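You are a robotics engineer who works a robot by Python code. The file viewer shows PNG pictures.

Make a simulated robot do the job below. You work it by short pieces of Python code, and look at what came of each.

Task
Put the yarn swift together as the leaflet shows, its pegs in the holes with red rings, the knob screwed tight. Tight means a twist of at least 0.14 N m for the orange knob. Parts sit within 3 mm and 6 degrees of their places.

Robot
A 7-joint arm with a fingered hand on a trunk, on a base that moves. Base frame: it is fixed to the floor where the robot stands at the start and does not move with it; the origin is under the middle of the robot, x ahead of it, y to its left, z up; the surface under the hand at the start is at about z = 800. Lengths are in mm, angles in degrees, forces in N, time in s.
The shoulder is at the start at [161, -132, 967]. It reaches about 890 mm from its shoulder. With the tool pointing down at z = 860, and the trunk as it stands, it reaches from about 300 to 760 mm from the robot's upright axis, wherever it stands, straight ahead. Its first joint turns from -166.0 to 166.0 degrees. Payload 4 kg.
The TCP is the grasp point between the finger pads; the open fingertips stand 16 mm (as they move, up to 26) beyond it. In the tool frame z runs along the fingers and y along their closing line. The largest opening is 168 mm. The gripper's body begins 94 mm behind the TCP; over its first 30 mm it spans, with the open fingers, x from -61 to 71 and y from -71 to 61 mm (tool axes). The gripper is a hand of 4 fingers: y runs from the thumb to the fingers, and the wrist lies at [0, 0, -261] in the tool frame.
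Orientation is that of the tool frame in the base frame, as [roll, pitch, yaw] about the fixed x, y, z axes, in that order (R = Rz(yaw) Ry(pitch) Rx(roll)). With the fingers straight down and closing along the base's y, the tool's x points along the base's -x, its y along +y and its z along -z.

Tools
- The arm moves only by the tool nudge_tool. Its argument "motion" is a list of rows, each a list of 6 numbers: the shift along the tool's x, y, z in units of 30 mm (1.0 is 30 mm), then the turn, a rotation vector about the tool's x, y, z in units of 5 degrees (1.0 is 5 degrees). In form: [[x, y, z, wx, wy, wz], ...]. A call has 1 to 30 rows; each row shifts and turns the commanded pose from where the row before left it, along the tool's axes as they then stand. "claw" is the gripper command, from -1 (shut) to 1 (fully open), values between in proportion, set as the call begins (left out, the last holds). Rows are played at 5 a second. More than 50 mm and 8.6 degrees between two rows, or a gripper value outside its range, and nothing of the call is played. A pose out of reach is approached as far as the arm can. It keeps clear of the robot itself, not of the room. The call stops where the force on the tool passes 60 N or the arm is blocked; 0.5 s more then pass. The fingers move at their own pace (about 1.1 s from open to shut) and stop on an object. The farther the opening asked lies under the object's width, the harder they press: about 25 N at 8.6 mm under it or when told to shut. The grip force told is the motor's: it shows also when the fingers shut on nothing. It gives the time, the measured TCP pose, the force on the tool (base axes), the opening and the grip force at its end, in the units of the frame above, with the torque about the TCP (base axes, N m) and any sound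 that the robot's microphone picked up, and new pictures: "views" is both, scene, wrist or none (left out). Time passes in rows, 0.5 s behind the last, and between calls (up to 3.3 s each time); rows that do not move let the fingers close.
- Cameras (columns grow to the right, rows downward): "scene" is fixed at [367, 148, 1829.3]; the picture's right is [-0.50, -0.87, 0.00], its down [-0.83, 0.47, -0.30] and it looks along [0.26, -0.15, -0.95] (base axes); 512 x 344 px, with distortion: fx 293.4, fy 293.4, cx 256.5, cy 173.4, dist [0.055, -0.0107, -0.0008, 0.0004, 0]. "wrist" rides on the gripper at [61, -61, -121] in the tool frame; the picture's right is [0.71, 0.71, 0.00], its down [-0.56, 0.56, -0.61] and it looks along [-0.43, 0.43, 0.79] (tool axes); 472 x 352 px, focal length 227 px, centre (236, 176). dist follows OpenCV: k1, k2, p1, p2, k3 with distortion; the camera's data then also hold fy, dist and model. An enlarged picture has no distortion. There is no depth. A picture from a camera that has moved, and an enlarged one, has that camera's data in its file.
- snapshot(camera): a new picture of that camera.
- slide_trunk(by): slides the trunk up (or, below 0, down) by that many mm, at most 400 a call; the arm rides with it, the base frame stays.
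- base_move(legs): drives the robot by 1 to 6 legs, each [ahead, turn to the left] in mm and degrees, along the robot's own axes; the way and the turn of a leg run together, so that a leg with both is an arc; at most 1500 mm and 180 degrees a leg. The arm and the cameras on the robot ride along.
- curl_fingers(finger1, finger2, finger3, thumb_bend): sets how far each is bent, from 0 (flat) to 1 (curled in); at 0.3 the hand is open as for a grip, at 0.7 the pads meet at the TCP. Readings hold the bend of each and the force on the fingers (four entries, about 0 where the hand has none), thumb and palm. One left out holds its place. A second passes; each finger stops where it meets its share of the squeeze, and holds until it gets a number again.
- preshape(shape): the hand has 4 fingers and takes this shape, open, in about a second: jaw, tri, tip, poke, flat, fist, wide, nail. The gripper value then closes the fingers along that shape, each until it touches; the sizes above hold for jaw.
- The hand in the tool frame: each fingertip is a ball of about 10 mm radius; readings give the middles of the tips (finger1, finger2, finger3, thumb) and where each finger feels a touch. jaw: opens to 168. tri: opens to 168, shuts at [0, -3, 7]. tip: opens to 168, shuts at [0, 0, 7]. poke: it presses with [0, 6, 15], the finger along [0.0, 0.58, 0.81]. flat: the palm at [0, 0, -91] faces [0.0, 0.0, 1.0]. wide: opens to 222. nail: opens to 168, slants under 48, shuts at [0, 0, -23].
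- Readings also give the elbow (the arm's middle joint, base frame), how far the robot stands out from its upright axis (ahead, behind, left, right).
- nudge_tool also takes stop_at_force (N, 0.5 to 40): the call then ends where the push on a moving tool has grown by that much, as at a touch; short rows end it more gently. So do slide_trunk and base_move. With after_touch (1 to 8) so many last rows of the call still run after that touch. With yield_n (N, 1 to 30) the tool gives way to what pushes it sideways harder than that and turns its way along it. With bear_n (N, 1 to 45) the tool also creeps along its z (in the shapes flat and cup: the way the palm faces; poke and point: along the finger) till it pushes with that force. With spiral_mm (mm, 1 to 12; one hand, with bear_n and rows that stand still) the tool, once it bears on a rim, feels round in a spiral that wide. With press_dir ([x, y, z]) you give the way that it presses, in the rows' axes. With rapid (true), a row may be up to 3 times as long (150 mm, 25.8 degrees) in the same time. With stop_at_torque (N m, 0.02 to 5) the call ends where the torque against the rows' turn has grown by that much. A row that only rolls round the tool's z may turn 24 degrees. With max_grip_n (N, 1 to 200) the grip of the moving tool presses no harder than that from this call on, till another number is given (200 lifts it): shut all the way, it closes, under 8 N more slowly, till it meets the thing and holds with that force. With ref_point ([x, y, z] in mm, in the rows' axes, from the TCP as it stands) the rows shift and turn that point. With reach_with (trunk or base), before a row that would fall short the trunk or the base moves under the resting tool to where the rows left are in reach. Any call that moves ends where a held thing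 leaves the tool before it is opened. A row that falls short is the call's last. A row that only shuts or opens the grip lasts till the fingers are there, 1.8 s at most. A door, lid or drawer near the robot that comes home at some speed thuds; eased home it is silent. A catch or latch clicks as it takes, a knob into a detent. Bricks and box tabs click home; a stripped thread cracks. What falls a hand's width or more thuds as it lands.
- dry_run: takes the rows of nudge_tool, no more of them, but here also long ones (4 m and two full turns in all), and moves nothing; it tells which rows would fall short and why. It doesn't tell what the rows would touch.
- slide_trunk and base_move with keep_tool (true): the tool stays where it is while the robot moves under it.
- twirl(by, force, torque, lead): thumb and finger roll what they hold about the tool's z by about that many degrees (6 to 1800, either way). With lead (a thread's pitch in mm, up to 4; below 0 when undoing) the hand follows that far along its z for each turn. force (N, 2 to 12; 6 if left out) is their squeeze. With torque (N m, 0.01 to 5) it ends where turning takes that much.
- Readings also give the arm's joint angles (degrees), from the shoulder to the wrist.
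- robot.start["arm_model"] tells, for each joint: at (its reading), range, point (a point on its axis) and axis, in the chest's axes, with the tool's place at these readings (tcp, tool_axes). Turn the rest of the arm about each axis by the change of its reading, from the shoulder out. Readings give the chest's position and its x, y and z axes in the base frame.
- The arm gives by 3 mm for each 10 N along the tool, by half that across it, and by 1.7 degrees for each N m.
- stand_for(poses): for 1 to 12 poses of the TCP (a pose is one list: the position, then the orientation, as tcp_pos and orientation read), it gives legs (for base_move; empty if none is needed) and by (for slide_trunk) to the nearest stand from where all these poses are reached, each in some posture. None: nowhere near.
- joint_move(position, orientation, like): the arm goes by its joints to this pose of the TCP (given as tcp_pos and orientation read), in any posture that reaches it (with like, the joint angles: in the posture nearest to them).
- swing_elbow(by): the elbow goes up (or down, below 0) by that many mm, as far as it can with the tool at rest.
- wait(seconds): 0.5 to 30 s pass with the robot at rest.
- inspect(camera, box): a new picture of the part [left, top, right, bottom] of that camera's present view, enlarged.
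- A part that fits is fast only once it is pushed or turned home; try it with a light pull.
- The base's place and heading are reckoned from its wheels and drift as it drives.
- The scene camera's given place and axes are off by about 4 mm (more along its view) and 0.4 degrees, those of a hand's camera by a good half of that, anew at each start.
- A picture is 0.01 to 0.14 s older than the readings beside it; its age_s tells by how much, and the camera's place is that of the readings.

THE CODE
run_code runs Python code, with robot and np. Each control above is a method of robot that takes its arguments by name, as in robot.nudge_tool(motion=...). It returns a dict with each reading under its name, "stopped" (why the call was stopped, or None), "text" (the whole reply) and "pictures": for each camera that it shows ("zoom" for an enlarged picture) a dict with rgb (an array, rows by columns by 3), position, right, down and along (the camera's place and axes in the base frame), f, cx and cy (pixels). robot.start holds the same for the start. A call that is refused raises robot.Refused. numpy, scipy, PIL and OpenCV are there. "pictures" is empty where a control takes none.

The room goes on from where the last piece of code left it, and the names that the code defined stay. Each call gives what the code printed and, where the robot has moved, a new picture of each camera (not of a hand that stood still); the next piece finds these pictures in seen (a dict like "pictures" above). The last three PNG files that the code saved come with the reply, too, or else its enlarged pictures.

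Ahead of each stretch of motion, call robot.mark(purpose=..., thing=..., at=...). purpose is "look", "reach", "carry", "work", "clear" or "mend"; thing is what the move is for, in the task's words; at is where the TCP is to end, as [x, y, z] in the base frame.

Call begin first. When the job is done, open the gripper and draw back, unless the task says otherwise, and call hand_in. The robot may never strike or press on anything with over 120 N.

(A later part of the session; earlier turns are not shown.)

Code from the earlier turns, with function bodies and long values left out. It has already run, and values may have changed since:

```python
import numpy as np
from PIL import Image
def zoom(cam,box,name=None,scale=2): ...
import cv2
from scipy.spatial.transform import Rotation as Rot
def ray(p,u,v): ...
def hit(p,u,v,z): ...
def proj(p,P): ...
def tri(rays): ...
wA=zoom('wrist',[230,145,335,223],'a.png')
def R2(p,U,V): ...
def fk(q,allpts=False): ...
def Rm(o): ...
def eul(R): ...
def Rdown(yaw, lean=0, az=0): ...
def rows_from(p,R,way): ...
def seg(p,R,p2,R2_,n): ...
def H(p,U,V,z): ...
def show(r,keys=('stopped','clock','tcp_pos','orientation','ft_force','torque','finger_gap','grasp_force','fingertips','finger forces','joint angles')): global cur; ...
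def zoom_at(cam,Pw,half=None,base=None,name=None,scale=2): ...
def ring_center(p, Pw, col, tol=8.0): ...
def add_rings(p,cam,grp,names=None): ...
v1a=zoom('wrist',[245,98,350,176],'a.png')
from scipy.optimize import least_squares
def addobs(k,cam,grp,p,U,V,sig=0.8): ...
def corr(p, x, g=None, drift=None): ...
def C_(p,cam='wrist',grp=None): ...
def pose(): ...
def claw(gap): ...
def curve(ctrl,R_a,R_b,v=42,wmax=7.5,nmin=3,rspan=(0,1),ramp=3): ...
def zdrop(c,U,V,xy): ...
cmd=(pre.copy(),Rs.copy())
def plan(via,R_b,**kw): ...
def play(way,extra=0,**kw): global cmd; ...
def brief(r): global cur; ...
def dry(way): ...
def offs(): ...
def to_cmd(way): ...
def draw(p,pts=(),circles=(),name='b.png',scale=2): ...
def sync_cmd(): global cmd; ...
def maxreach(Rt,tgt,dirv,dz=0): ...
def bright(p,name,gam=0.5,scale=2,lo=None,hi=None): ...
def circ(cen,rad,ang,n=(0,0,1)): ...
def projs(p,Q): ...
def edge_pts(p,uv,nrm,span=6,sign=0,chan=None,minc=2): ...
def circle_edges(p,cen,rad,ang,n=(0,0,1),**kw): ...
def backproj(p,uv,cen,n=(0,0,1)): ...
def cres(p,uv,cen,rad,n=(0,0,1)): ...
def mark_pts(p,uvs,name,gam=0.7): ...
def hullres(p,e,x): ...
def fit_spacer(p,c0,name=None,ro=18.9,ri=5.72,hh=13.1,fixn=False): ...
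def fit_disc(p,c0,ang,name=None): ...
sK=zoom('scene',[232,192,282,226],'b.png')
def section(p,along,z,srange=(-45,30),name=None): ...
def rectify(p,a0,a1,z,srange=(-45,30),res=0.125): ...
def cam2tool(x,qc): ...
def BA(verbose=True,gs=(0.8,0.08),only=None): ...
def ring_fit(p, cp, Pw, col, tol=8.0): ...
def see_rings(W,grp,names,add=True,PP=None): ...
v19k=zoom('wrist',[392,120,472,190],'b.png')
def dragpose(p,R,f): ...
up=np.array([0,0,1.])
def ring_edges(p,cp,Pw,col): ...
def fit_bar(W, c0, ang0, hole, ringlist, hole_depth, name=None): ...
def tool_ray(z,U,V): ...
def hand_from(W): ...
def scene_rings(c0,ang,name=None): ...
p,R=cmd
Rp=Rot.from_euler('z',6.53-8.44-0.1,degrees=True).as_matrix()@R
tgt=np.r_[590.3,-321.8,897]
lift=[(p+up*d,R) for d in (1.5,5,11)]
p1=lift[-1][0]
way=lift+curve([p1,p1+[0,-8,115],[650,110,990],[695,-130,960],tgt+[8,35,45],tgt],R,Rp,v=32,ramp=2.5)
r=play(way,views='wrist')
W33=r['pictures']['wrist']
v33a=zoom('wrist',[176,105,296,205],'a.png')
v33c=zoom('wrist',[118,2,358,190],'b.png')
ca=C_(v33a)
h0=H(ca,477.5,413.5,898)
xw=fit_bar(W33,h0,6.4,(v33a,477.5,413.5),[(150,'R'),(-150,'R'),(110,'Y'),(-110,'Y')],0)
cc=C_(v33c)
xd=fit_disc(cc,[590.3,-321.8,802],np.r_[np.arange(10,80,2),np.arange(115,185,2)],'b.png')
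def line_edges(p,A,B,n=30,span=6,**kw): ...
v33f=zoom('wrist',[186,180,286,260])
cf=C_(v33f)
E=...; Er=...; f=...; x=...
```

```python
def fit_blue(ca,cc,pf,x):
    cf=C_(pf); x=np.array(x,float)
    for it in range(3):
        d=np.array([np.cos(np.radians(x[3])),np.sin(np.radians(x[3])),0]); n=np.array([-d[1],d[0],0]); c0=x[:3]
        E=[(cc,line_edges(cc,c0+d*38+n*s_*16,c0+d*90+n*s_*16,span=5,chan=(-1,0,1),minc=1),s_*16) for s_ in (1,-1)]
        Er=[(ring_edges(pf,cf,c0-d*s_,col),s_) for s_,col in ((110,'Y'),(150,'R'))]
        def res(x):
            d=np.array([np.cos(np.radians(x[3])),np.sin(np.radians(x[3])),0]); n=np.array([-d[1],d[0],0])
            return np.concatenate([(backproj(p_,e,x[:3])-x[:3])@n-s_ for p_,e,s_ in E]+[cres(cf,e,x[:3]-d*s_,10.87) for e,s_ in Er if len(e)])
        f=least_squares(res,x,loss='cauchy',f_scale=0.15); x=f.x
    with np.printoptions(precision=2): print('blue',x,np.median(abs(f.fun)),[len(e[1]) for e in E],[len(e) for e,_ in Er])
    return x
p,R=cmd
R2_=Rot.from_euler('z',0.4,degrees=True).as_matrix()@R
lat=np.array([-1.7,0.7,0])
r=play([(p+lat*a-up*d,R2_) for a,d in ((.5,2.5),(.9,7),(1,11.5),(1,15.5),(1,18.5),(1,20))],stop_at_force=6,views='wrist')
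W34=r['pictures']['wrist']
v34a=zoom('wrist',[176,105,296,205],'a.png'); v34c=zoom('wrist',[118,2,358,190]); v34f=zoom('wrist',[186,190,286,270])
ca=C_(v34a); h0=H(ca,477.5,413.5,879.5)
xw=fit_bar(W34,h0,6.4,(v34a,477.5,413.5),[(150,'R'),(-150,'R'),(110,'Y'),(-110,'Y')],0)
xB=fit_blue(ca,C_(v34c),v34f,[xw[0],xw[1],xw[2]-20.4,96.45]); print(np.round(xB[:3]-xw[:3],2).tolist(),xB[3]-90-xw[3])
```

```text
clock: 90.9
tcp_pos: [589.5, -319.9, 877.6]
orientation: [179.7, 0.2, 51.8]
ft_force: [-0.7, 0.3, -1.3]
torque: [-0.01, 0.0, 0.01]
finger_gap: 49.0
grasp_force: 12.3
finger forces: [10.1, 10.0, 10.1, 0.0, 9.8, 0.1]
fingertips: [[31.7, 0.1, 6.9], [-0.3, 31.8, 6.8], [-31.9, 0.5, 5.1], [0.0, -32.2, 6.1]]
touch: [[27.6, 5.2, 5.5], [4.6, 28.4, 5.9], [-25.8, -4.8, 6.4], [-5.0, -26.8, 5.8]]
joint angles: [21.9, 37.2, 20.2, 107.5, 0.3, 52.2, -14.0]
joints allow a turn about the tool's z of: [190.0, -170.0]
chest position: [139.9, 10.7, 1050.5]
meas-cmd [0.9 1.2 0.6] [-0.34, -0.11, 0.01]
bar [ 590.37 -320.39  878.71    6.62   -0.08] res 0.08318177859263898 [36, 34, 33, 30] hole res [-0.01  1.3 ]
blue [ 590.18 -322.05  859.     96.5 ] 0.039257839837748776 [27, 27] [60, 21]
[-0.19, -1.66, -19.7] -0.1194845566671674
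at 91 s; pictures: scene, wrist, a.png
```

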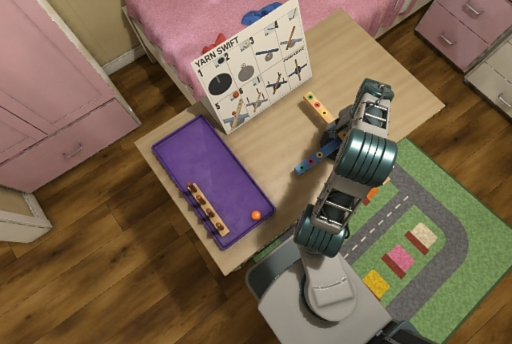

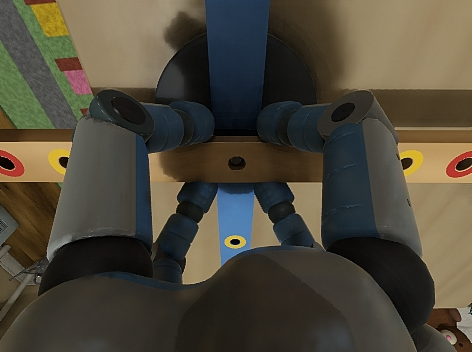

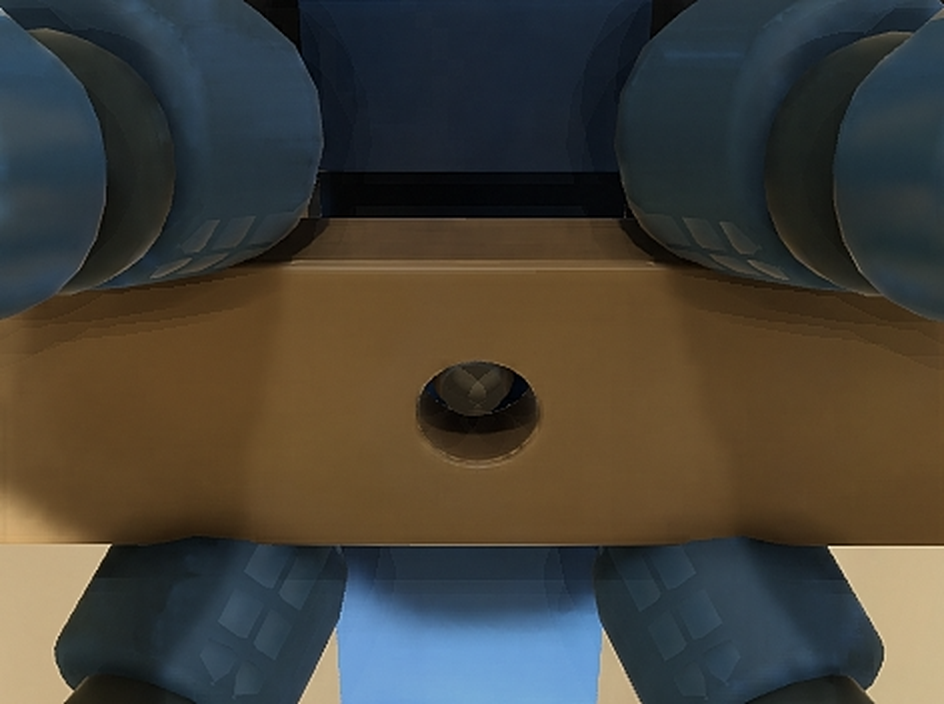

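```python
n_=np.array([-np.sin(np.radians(6.5)),np.cos(np.radians(6.5)),0]); d_=np.array([n_[1],-n_[0],0])
for z in (xB[2]-.5,xB[2],xB[2]+.5): print(z,'notch edge rel wood',(H(ca,470,171.5,z)-xw[:3])@n_,'stud top',(H(ca,476,388,z+13.3)-xw[:3])@np.c_[d_,n_])
xd=fit_disc(C_(v34c),[590.3,-321.8,801.5],np.r_[np.arange(25,80,2),np.arange(115,170,2)]); print(xd-xw[:3])
print('wood near top edge',(H(ca,470,266,xw[2])-xw[:3])@n_,'far',(H(ca,470,545,xw[2])-xw[:3])@n_,'bridge lower edge',(H(ca,470,218,xw[2]-9)-xw[:3])@n_)
```

```text
858.5036205095569 notch edge rel wood 14.684756991448044 stud top [-0.1 -1.6]
859.0036205095569 notch edge rel wood 14.935718204058409 stud top [-0.1 -1.2]
859.5036205095569 notch edge rel wood 15.186679416668829 stud top [-0.1 -0.9]
disc [ 589.97 -322.25  801.72] res 0.1428472711286446 53
[ -0.4  -1.9 -77. ]
wood near top edge 15.868883815630184 far -15.550899749265024 bridge lower edge 15.672317595758715
at 91 s; pictures: none, as the robot has not moved
```

```python
p,R=cmd
R2_=Rot.from_euler('z',-0.1,degrees=True).as_matrix()@R
lat=np.array([-0.1,-1.5,0])
r=play([(p+lat*a-up*d,R2_) for a,d in ((.7,.5),(1,2),(1,4),(1,6.5),(1,9),(1,11.5),(1,14),(1,16.5),(1,18.5),(1,19.8))],stop_at_force=18,max_grip_n=5,views='wrist')
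W35=r['pictures']['wrist']
v35a=zoom('wrist',[176,105,296,205],'a.png'); v35c=zoom('wrist',[118,2,358,190]); v35f=zoom('wrist',[186,190,286,270])
sync_cmd(); print('went',cmd[0]-p)
```

```text
clock: 93.2
tcp_pos: [589.6, -322.9, 859.2]
orientation: [179.7, 0.2, 51.8]
ft_force: [1.4, 1.6, 5.7]
torque: [0.01, -0.04, -0.01]
finger_gap: 53.3
grasp_force: 5.0
finger forces: [8.8, 6.5, 6.6, 0.1, 5.5, 0.0]
fingertips: [[33.0, 0.4, 6.0], [0.0, 33.8, 5.5], [-32.9, -0.3, 6.4], [0.2, -34.3, 4.5]]
touch: [[27.5, 0.5, 6.2], [-1.7, 28.1, 4.9], [-27.3, -0.5, 5.9], [-0.9, -28.0, 6.4]]
joint angles: [22.0, 37.2, 22.4, 108.2, 0.2, 49.2, -14.2]
joints allow a turn about the tool's z of: [190.0, -170.0]
chest position: [139.9, 10.7, 1050.5]
meas-cmd [ 1.1 -0.3  2. ] [-0.34, -0.11, 0.11]
cmd [ 588.4 -322.6  857.1] [-180.     0.    51.6] meas-cmd [ 1.2 -0.3  2.1] [-0.34, -0.11, 0.22]
went [ -0.2  -1.5 -19.9]
at 93 s; pictures: scene, wrist, a.png
```

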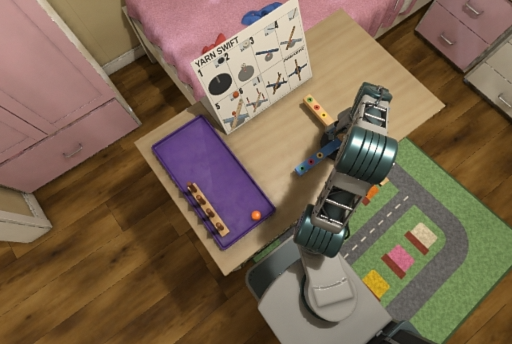

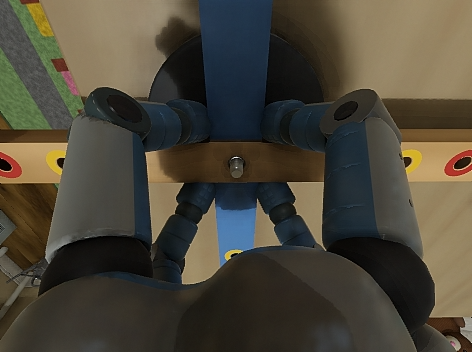

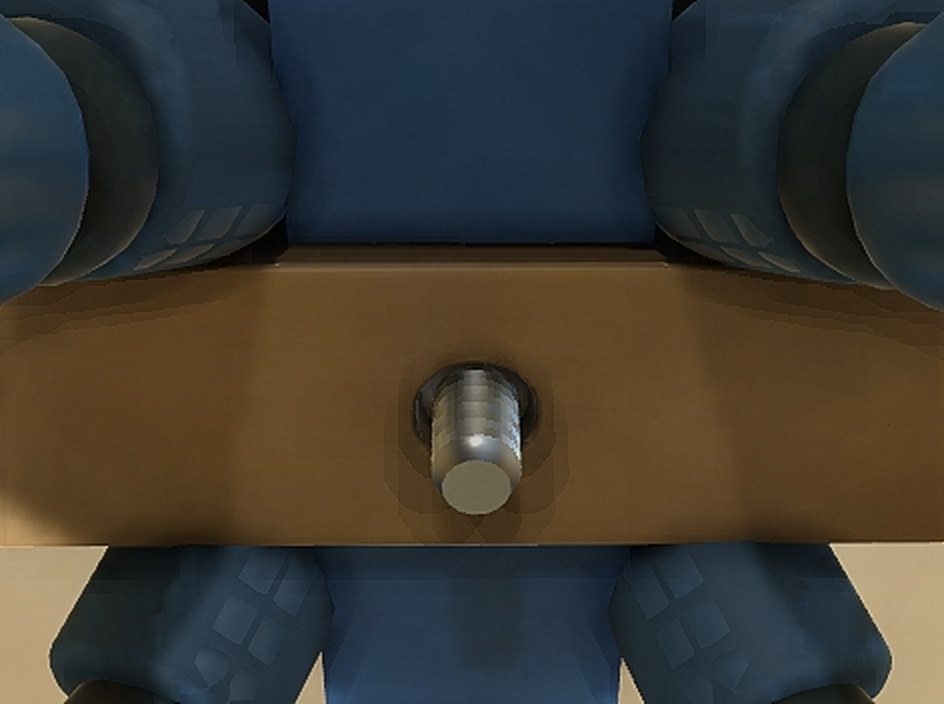

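```python
p,R=cmd
robot.mark(purpose='work',thing='wooden arm (press it home)',at=[590,-322,856])
r=play([(p+[0.1,0.2,-d],R) for d in (1.2,2.4,3.4,4.2)],stop_at_force=14,views='wrist')
W36=r['pictures']['wrist']
v36a=zoom('wrist',[176,105,296,205],'a.png')
```

```text
clock: 94.3
tcp_pos: [588.7, -321.9, 856.8]
orientation: [179.6, 0.3, 51.9]
ft_force: [0.3, 0.9, 10.2]
torque: [0.03, -0.01, -0.03]
finger_gap: 53.4
grasp_force: 5.1
finger forces: [8.4, 6.5, 6.7, 0.0, 5.3, 0.1]
fingertips: [[33.0, 0.4, 6.0], [0.0, 33.8, 5.5], [-32.9, -0.3, 6.4], [0.2, -34.3, 4.5]]
touch: [[28.0, -0.2, 5.8], [-0.7, 28.3, 4.3], [-28.4, -0.5, 6.1], [-1.2, -27.7, 6.0]]
joint angles: [22.0, 37.3, 22.8, 108.5, 0.2, 48.3, -14.2]
joints allow a turn about the tool's z of: [190.0, -170.0]
chest position: [139.3, 10.7, 1051.3]
meas-cmd [0.2 0.5 3.9] [-0.48, -0.13, 0.32]
at 94 s; pictures: scene, wrist, a.png
```

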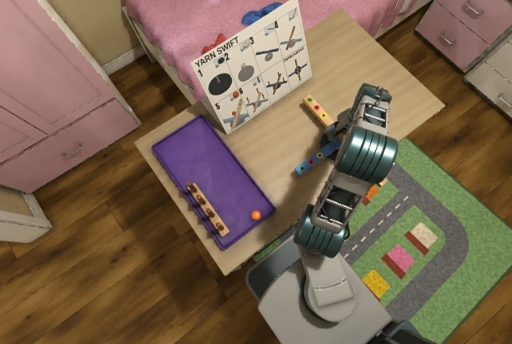

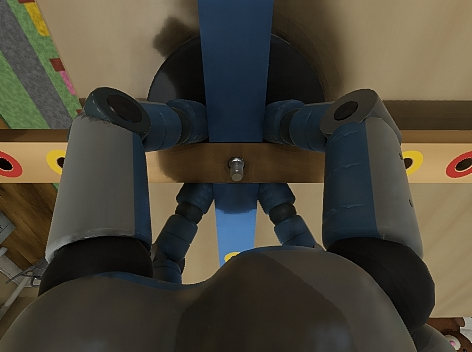

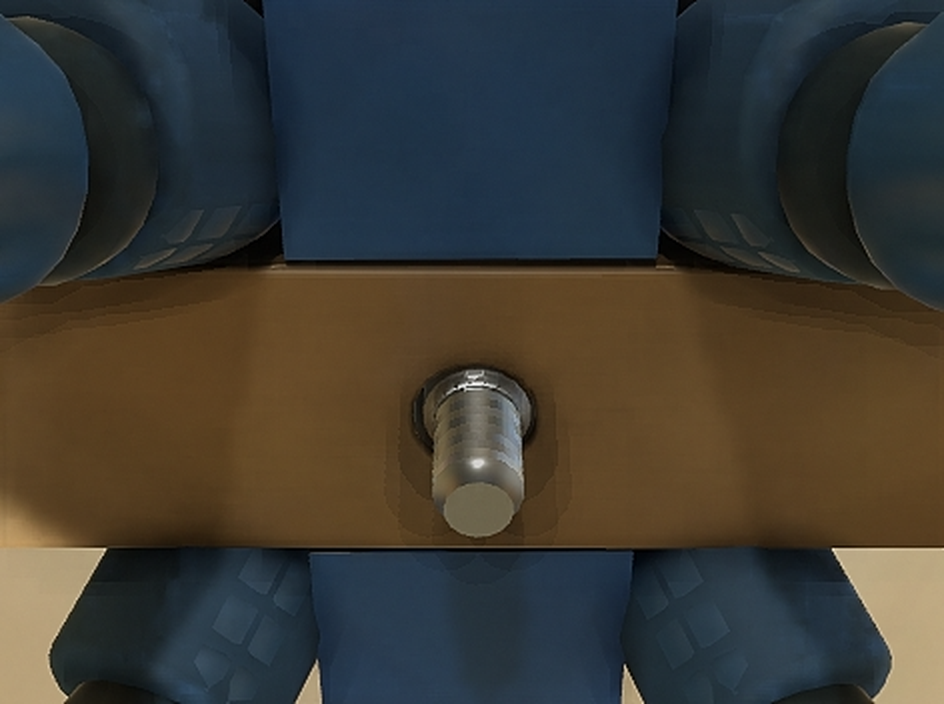

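```python
def orange_contour(p,near=None,thr=1.9):
    up_=cv2.resize(p['rgb'].astype(np.float32),None,fx=2,fy=2,interpolation=cv2.INTER_CUBIC).clip(1,255); r_,g_,b_=up_[...,0],up_[...,1],up_[...,2]
    m=((r_>thr*1.6*b_)&(r_>1.65*g_)&(r_>40)).astype(np.uint8); m=cv2.morphologyEx(m,cv2.MORPH_OPEN,np.ones((5,5)))
    cs_=cv2.findContours(m,cv2.RETR_EXTERNAL,cv2.CHAIN_APPROX_NONE)[0]
    u=proj(p,near)*2
    c=max(cs_,key=lambda c:cv2.pointPolygonTest(cv2.convexHull(c),(float(u[0]),float(u[1])),True))
    e=(c[::6,0]+.5)/2; h,wd_=p['rgb'].shape[:2]
    return e[(e[:,0]>2)&(e[:,0]<wd_-2)&(e[:,1]>2)&(e[:,1]<h-2)]
def knob_prof(R_,h1,H_,rt):
    t=np.linspace(0,np.pi/2,10); return [(0,R_),(h1/3,R_),(2*h1/3,R_)]+[(h1+(H_-h1)*np.sin(a),rt+(R_-rt)*np.cos(a)) for a in t]
def knob_res(p,e,c,prof,n=(0,0,1)):
    n=np.array(n,float)/np.linalg.norm(n)
    return np.min([cres(p,e,np.array(c)+n*z,r_,n) for z,r_ in prof],axis=0)
k0=np.array([508,82,818.])
views=[C_(wA,'wrist',0),C_(v1a,'wrist',1),C_(v19k,'wrist',19),C_(sK,'scene')]
Es=[orange_contour(v,k0) for v in views]
def res(x):
    pr=knob_prof(*x[2:6]); return np.concatenate([knob_res(v,e,[x[0]+x[6+2*i],x[1]+x[7+2*i],806.3],pr) for i,(v,e) in enumerate(zip(views,Es))]+[x[6:]*1.0])
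f=least_squares(res,np.r_[508,82,16,14,22,6,np.zeros(8)],loss='soft_l1',f_scale=0.15)
with np.printoptions(precision=2): print(f.x,np.median(abs(f.fun)))
KN=f.x[2:6].copy(); kc=np.r_[f.x[:2],806.3]
mark_pts(views[2],[Es[2]],'a.png'); mark_pts(views[1],[Es[1]],'b.png')
cs=C_(sK,'scene'); tn=np.array([0.992,0.125,0]); print('rim inner',(H(cs,600,575,817)-kc)@tn,(H(cs,700,500,817)-kc)@tn,'outer',(H(cs,630,598,817)-kc)@tn)
```

```text
[508.75  84.22  15.39  10.93  22.98  -0.15   0.31   0.25  -0.24   0.03
  -2.04  -0.01   0.42  -1.6 ] 0.27657509704190275
rim inner -24.558310923380446 -24.624443696656652 outer -30.696699406784028
at 94 s; pictures: a.png, b.png
```

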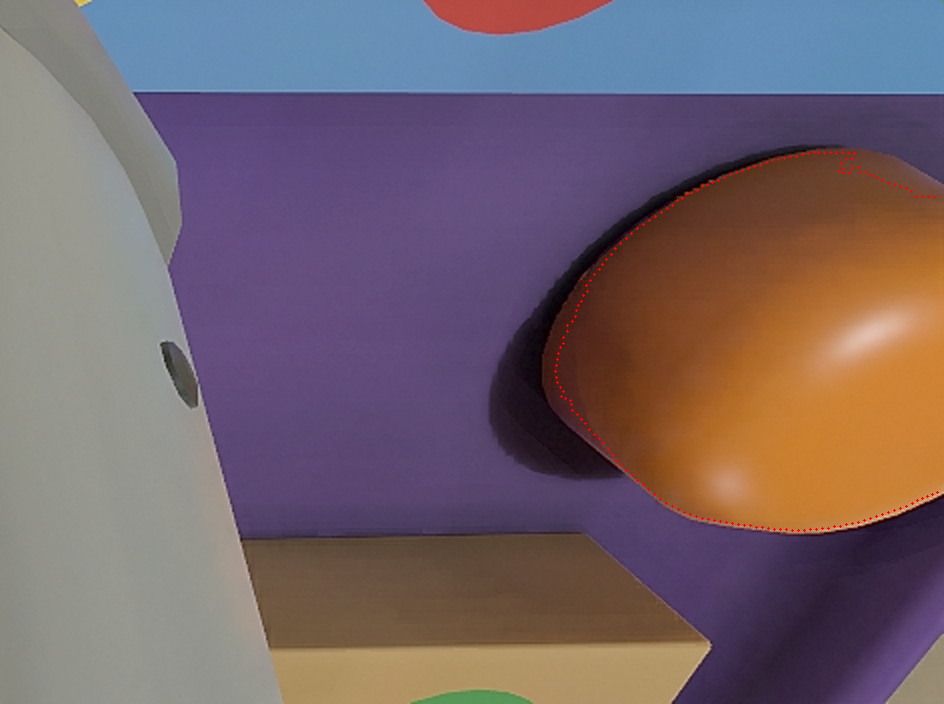

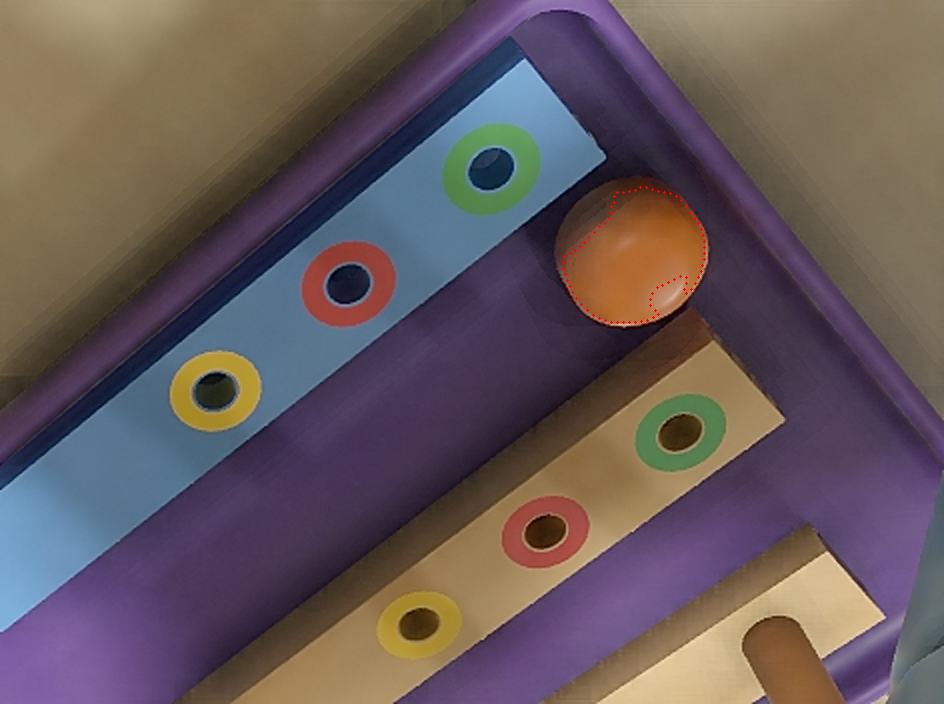

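```python
def knob_prof(R_,h1,H_,rt):
    return [(h1*t,R_) for t in np.linspace(0,1,8)]+[(h1+(H_-h1)*t,R_+(rt-R_)*t) for t in np.linspace(0,1,5)[1:]]
def hull_edges(p,c,prof,n=(0,0,1),span=6,chan=(1,0,-1),N=90,minc=1.5,sign=-1):
    n=np.array(n,float)/np.linalg.norm(n)
    uv=np.vstack([projs(p,circ(np.array(c)+n*z,r_,np.arange(0,360,4),n)) for z,r_ in prof]).astype(np.float32)
    hl=cv2.convexHull(uv)[:,0].astype(float); hl=np.vstack([hl,hl[:1]]); s_=np.r_[0,np.cumsum(np.linalg.norm(np.diff(hl,axis=0),axis=1))]
    t=np.linspace(0,s_[-1],N,endpoint=False); at=lambda t:np.c_[np.interp(t%s_[-1],s_,hl[:,0]),np.interp(t%s_[-1],s_,hl[:,1])]
    q=at(t); tg=at(t+2)-at(t-2); nr=np.c_[tg[:,1],-tg[:,0]]; nr/=np.linalg.norm(nr,axis=1)[:,None]; nr*=np.sign(((q-q.mean(0))*nr).sum(1))[:,None]
    return edge_pts(p,q,nr,span=span,sign=sign,chan=chan,minc=minc)
x=np.r_[508.5,83.5,16,14,21,11,np.zeros(8)]
for it in range(3):
    Es=[hull_edges(v,[x[0]+x[6+2*i],x[1]+x[7+2*i],806.3],knob_prof(*x[2:6]),span=(7,7,16,7)[i] if it==0 else (4,4,8,4)[i]) for i,v in enumerate(views)]
    f=least_squares(res,x,loss='soft_l1',f_scale=0.15); x=f.x
with np.printoptions(precision=2): print(f.x,np.median(abs(f.fun)))
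KN=f.x[2:6].copy(); kc=np.r_[f.x[:2],806.3]
mark_pts(views[2],[Es[2]],'a.png'); mark_pts(views[1],[Es[1]],'b.png')
```

```text
[508.75  84.06  15.87  13.32  18.52  12.85   0.33   0.25  -0.19   0.15
  -1.98  -0.1    0.27  -1.32] 0.08239200564124971
at 94 s; pictures: a.png, b.png
```

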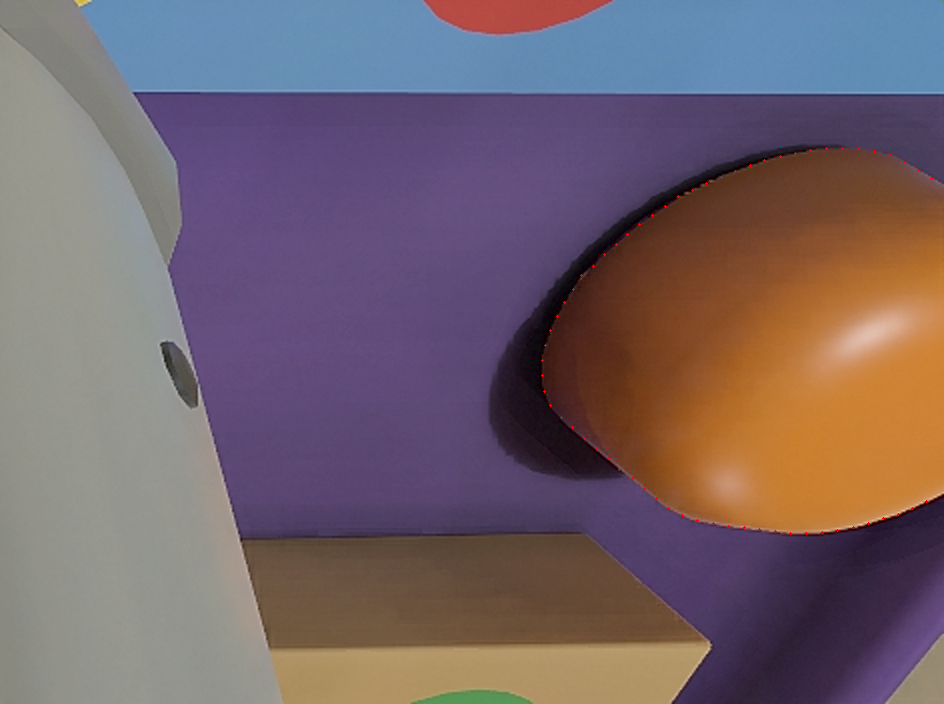

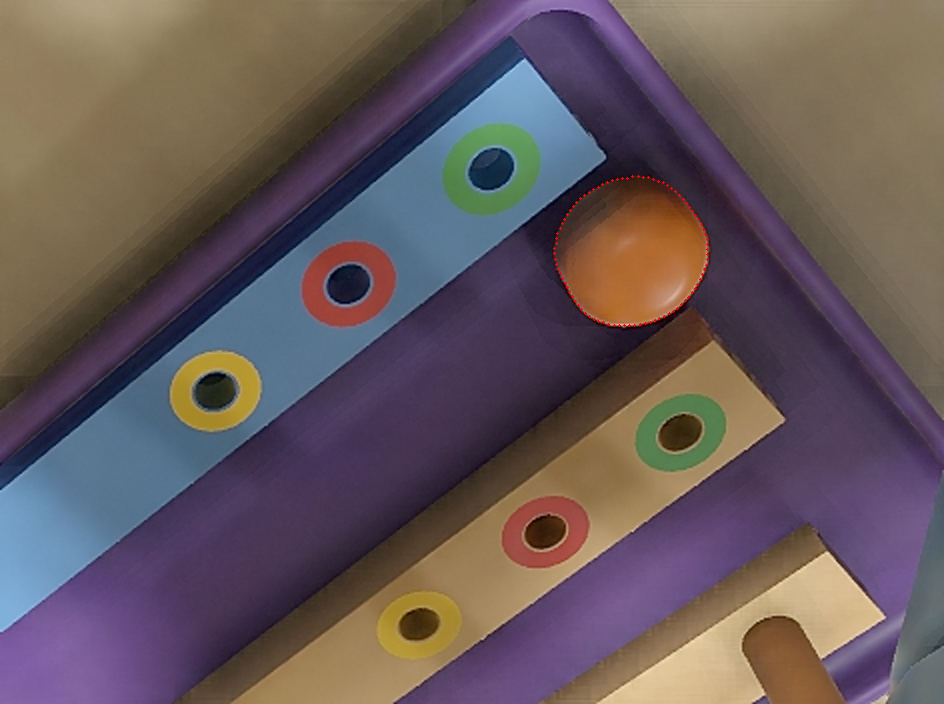

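```python
robot.mark(purpose='clear',thing='wooden arm',at=[589,-322,856])
r=brief(robot.preshape(shape='tip'))
W37=robot.snapshot(camera='wrist')['pictures']['wrist']
v37a=zoom('wrist',[176,105,296,205],'a.png')
sync_cmd()
p,R=cmd
kc=np.array([508.9,84.3,806.3])
Rk=Rdown(7.2)
pre=kc+up*(18+27)
way=plan([p+[0,0,110],[590,-150,950],pre+[15,-35,70],pre],Rk,v=42,wmax=8,rspan=(0.09,0.95))
print(np.array([w_[0] for w_ in way])); dry(way+[(pre-up*27,Rk)])
```

```text
clock: 95.2
tcp_pos: [588.7, -323.2, 852.8]
orientation: [179.9, 0.2, 51.7]
ft_force: [0.5, 0.4, -0.1]
torque: [-0.02, 0.03, -0.03]
finger_gap: 167.7
grasp_force: 0.0
finger forces: [0.2, 0.1, 0.0, 0.0, 0.1, 0.0]
fingertips: [[116.3, 0.7, -5.9], [-1.0, 91.0, 7.7], [-117.4, 0.0, -6.7], [0.3, -91.8, 7.5]]
joint angles: [22.0, 37.2, 23.4, 108.5, 0.3, 48.0, -14.2]
chest position: [140.0, 11.1, 1051.8]
cmd [ 588.3 -322.2  853.4] [-180.     0.    51.6] meas-cmd [ 0.4 -1.  -0.6] [-0.22, 0.04, 0.12]
[[ 588.3 -322.   859.6]
 [ 588.3 -319.7  873.5]
 [ 588.1 -310.5  893.3]
 [ 587.3 -293.9  909.7]
 [ 585.9 -273.4  920.9]
 [ 583.8 -251.1  928. ]
 [ 581.3 -228.2  932.3]
 [ 578.3 -205.1  934.7]
 [ 575.  -181.9  935.5]
 [ 571.3 -158.7  935.1]
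 [ 567.2 -135.6  933.7]
 [ 562.8 -112.7  931.4]
 [ 558.1  -89.9  928.2]
 [ 553.1  -67.3  924.3]
 [ 547.9  -45.   919.5]
 [ 542.3  -22.9  913.8]
 [ 536.5   -1.1  907.1]
 [ 530.5   20.1  899.2]
 [ 524.3   40.6  889.7]
 [ 518.    59.9  877.9]
 [ 512.7   74.7  865. ]
 [ 509.8   82.1  855.3]
 [ 508.9   84.3  851.3]]
24 every row is in reach
fingertips at the last pose, as now bent (base frame): [[394.0, 70.0, 830.0], [498.0, 174.0, 816.0], [626.0, 99.0, 832.0], [521.0, -7.0, 817.0]]
at 95 s; pictures: scene, wrist, a.png
```

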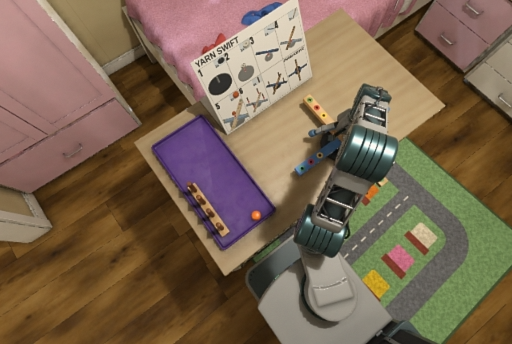

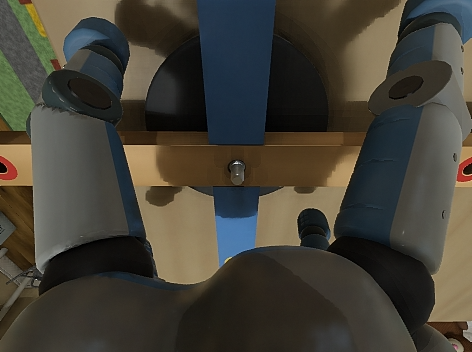

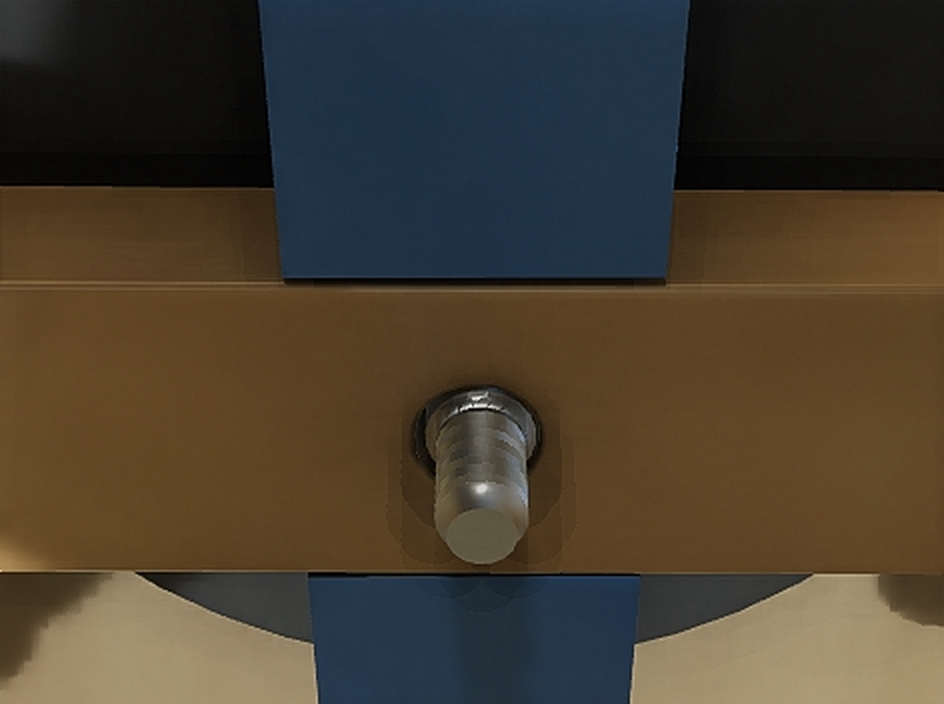

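```python
vs=zoom('wrist',[198,140,277,199]); Image.fromarray(vs['rgb'][60:330,130:350]).resize((880,1080),Image.BICUBIC).save('b.png')
ca=C_(v37a)
xw=fit_bar(W37,H(ca,477.5,434,859),6.5,(v37a,477.5,434),[(150,'R'),(-150,'R')],0)
print('tip',zdrop(ca,482,536,xw[:3])-xw[:3])
robot.mark(purpose='reach',thing='orange knob',at=[float(x) for x in kc+up*18])
r=play(way,claw=claw(44),views='wrist')
W38=r['pictures']['wrist']
v38a=zoom('wrist',[166,75,306,195],'a.png')
```

```text
bar [ 589.82 -322.11  859.04    6.54   -0.21] res 0.024399815227026167 [17, 26] hole res [-0.    4.05]
tip [ 0.3  0.  13.2]
clock: 100.9
tcp_pos: [509.7, 83.8, 850.2]
orientation: [-179.9, 0.2, -173.1]
ft_force: [0.0, 0.0, -0.5]
torque: [-0.02, 0.01, 0.0]
finger_gap: 44.5
grasp_force: 0.1
finger forces: [0.1, 0.0, 0.1, 0.1, 0.0, 0.0]
fingertips: [[124.1, 0.6, -13.7], [0.2, 30.7, 5.8], [-123.9, 0.7, -13.3], [-0.4, -32.1, 7.6]]
joint angles: [-41.6, 67.7, -3.1, 146.0, -0.6, 37.7, -115.6]
joints allow a turn about the tool's z of: [280.0, -50.0]
chest position: [129.0, 22.0, 1050.6]
meas-cmd [ 0.8 -0.5 -1.1] [-0.07, -0.21, -0.3]
at 101 s; pictures: scene, wrist, b.png, a.png
```

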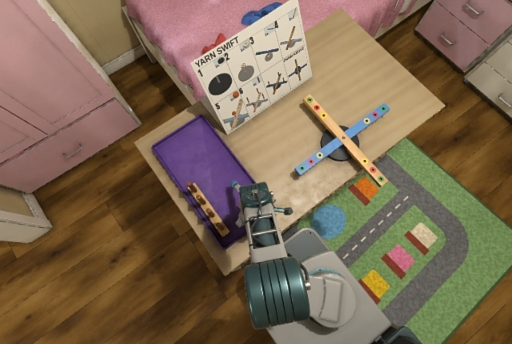

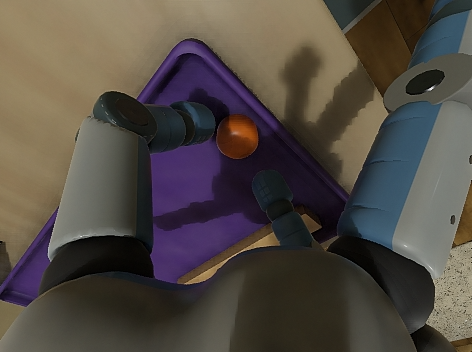

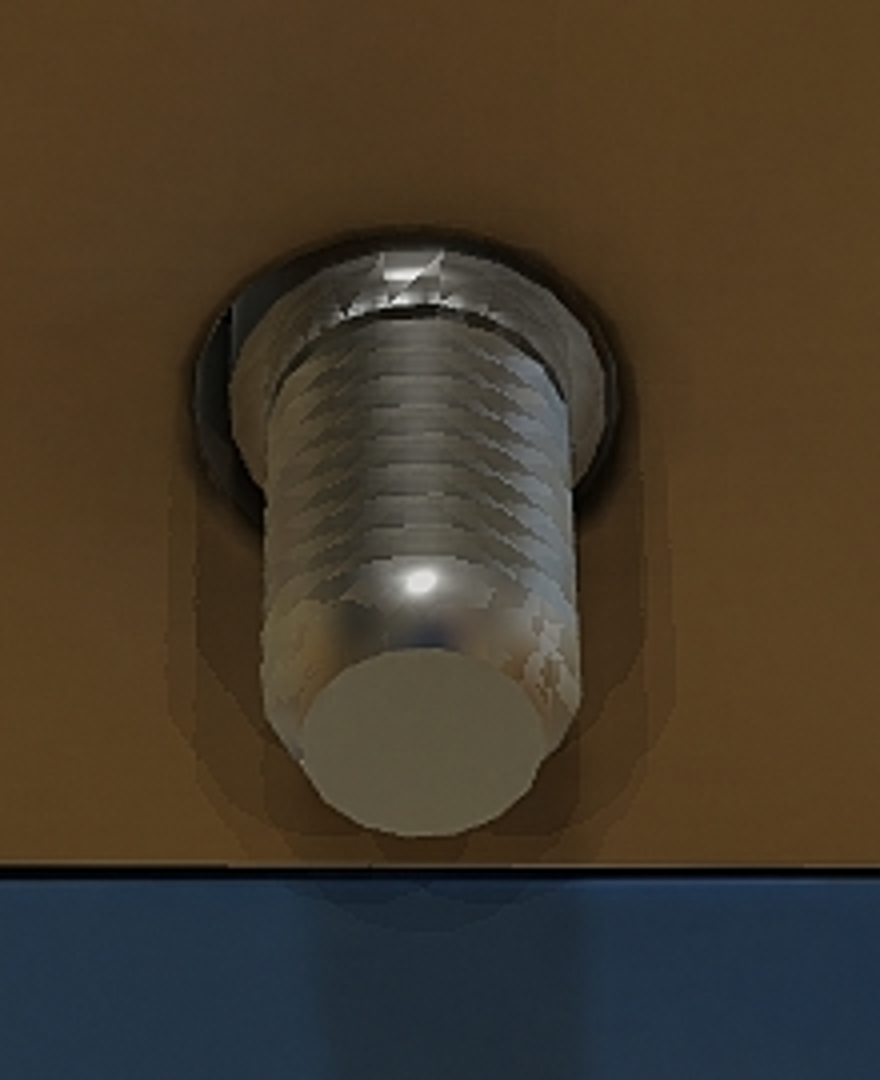

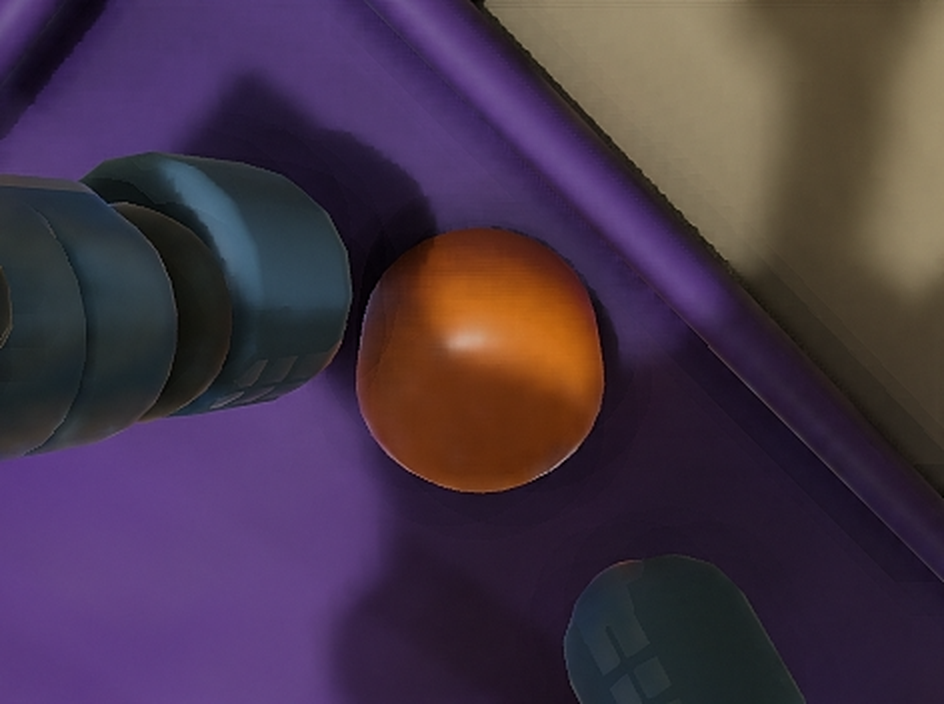

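```python
def fit_knob(cp,c0,name=None,free_z=True,prof=None,tilt=False,spans=(8,4,3)):
    prof=prof or knob_prof(*KN); x=np.r_[c0,0,0].astype(float)
    for sp_ in spans:
        e=hull_edges(cp,x[:3],prof,(x[3],x[4],1),span=sp_,N=120)
        f=least_squares(lambda x:np.r_[knob_res(cp,e,x[:3],prof,(x[3],x[4],1)),0 if free_z else (x[2]-c0[2])*20,x[3:]*(3 if tilt else 1000)],x,loss='soft_l1',f_scale=0.1); x=f.x
    if name: mark_pts(cp,[e],name)
    with np.printoptions(precision=2): print('knob foot',x[:3],'tilt',np.degrees(x[3:]),'res',np.median(abs(f.fun)),len(e))
    return x
ck=C_(v38a)
x1=fit_knob(ck,kc,'a.png',free_z=False); x2=fit_knob(ck,kc)
e=hull_edges(ck,x1[:3],knob_prof(*KN),span=3,N=150)
f=least_squares(lambda x:np.r_[knob_res(ck,e,[x[0],x[1],806.5],knob_prof(*x[2:6])),knob_res(views[2],Es[2],[x[6],x[7],806.5],knob_prof(*x[2:6])),knob_res(views[0],Es[0],[x[8],x[9],806.5],knob_prof(*x[2:6]))],np.r_[x1[:2],KN,506.8,84,509,84.3],loss='soft_l1',f_scale=0.1)
with np.printoptions(precision=2): print(f.x,np.median(abs(f.fun)))
hp,hR=hand_from(W38); print('hand',hp,'knob-hand',x1[:3]-hp)
kx=scene_rings(np.array([590.3,-322,858.5]),96.5); kw=scene_rings(np.array([590.3,-322,858.5]),6.5)
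```

```text
knob foot [509.1  85.  806.3] tilt [0. 0.] res 0.2839017238312511 120
knob foot [508.32  83.7  809.24] tilt [ 0. -0.] res 0.033831814353920464 120
[509.2   84.88  16.08  13.4   17.97  13.36 506.7   83.82 509.05  84.25] 0.12430401905338151
hand [509.4  83.  851.5] knob-hand [ -0.3   2.  -45.2]
scene: centre [ 589.74 -322.16  858.5 ] heading 97.01 scale 0.9992 [ 150  190 -150 -190 -110]
scene: centre [ 590.11 -322.41  858.5 ] heading 6.55 scale 1.0012 [ 150  190  110 -150 -190 -110]
at 101 s; pictures: a.png
```

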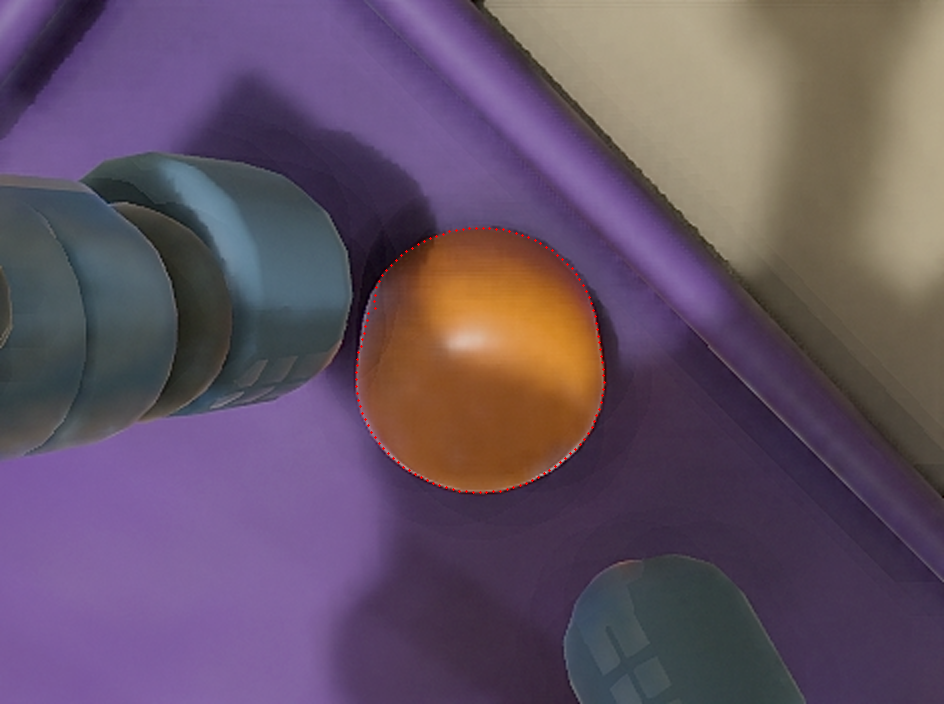

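```python
f=least_squares(lambda x:np.r_[knob_res(ck,e,x[:3],knob_prof(16,*x[3:6])),knob_res(views[2],Es[2],x[6:9],knob_prof(16,*x[3:6]))],np.r_[x2[:3],KN[1:],506.8,84,806.5],loss='soft_l1',f_scale=0.1)
with np.printoptions(precision=2): print(f.x,np.median(abs(f.fun)))
KN=np.r_[16,f.x[3:6]]; off=f.x[:3]-hp; print(off)
p,R=cmd
lat=np.r_[off[:2],0]
r=play([(p+lat*min(1,d/9)-up*d,R) for d in (3,8,13,18,21.5,23.8,25.2,26.4,27.4,28.4)],stop_at_force=3,views='wrist')
W39=r['pictures']['wrist']
v39a=zoom('wrist',[176,105,296,205])
hp,hR=hand_from(W39); xk=fit_knob(C_(v39a),np.r_[hp[:2],hp[2]-17],'a.png'); print('knob in tool',hR.T@(xk[:3]-hp))
```

```text
[508.58  84.01 808.64  13.05  18.02  13.17 507.81  83.39 807.43] 0.032705093669539664
[ -0.9   1.  -42.9]
clock: 103.6
tcp_pos: [508.7, 84.2, 822.8]
orientation: [-179.8, 0.3, -172.7]
ft_force: [0.2, -0.2, -0.5]
torque: [-0.01, 0.02, 0.04]
finger_gap: 44.6
grasp_force: 0.0
finger forces: [0.1, 0.0, 0.0, 0.0, 0.0, 0.0]
fingertips: [[124.1, 0.6, -13.7], [0.2, 30.7, 5.8], [-123.9, 0.7, -13.3], [-0.4, -32.1, 7.6]]
joint angles: [-58.3, 86.6, 10.4, 136.6, -0.6, 33.8, -118.3]
joints allow a turn about the tool's z of: [280.0, -50.0]
chest position: [129.1, 22.1, 1050.1]
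stopped in row 10: the force on the tool changed by as much as was asked; the commanded pose now lies on the row's line, as far along as the tool got
meas-cmd [0. 0. 0.] [0.0, 0.0, 0.0]
knob foot [509.15  84.51 807.22] tilt [ 0. -0.] res 0.034053020306220816 119
knob in tool [ 0.3 -0.6 16. ]
at 104 s; pictures: scene, wrist, a.png
```

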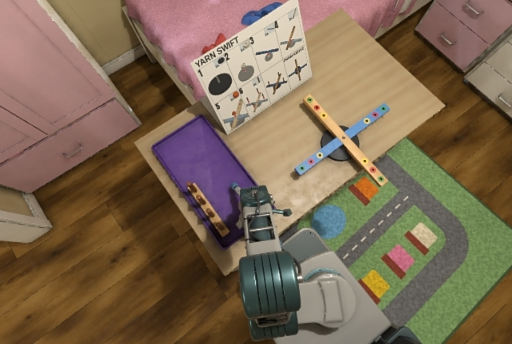

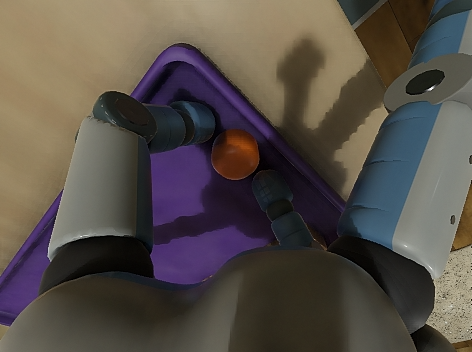

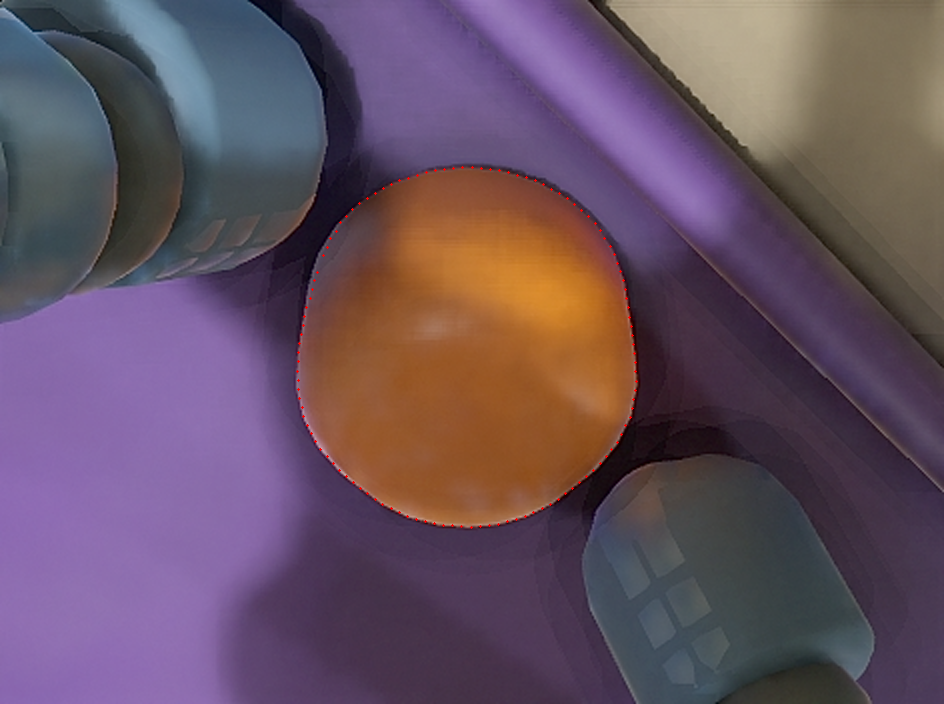

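```python
r=brief(robot.nudge_tool(motion=[[0]*6]*5,claw=-1,max_grip_n=7,bear_n=1.5,views='wrist'))
W40=r['pictures']['wrist']
v40a=zoom('wrist',[176,105,296,205])
hp,hR=hand_from(W40); xk=fit_knob(C_(v40a),hp+hR@[0.3,-0.6,16],'a.png'); print('knob in tool',hR.T@(xk[:3]-hp))
sync_cmd()
```

```text
clock: 105.7
tcp_pos: [508.8, 84.0, 822.3]
orientation: [-179.8, 0.3, -172.7]
ft_force: [-0.8, -0.5, 1.3]
mean force: [-0.3, -0.01, 0.63]
torque: [-0.02, 0.0, 0.01]
finger_gap: 29.1
grasp_force: 6.8
finger forces: [0.1, 6.8, 0.1, 0.0, 7.8, 0.0]
fingertips: [[100.5, 0.0, 5.0], [-0.3, 23.3, 5.8], [-104.0, 0.0, 1.5], [-0.5, -22.7, 5.7]]
touch: [-, [0.3, 17.4, 7.4], -, [-0.4, -15.5, 8.7]]
joint angles: [-58.3, 86.6, 10.5, 136.6, -0.5, 33.6, -118.3]
joints allow a turn about the tool's z of: [280.0, -50.0]
chest position: [128.9, 22.0, 1050.2]
knob foot [508.8   86.15 807.39] tilt [-0.  0.] res 0.04297001719313087 106
knob in tool [ 0.4  1.3 15.3]
cmd [508.4  85.3 822.4] [-180.     0.  -172.8] meas-cmd [ 0.4 -1.3 -0.1] [-0.14, -0.31, 0.11]
at 106 s; pictures: scene, wrist, a.png
```

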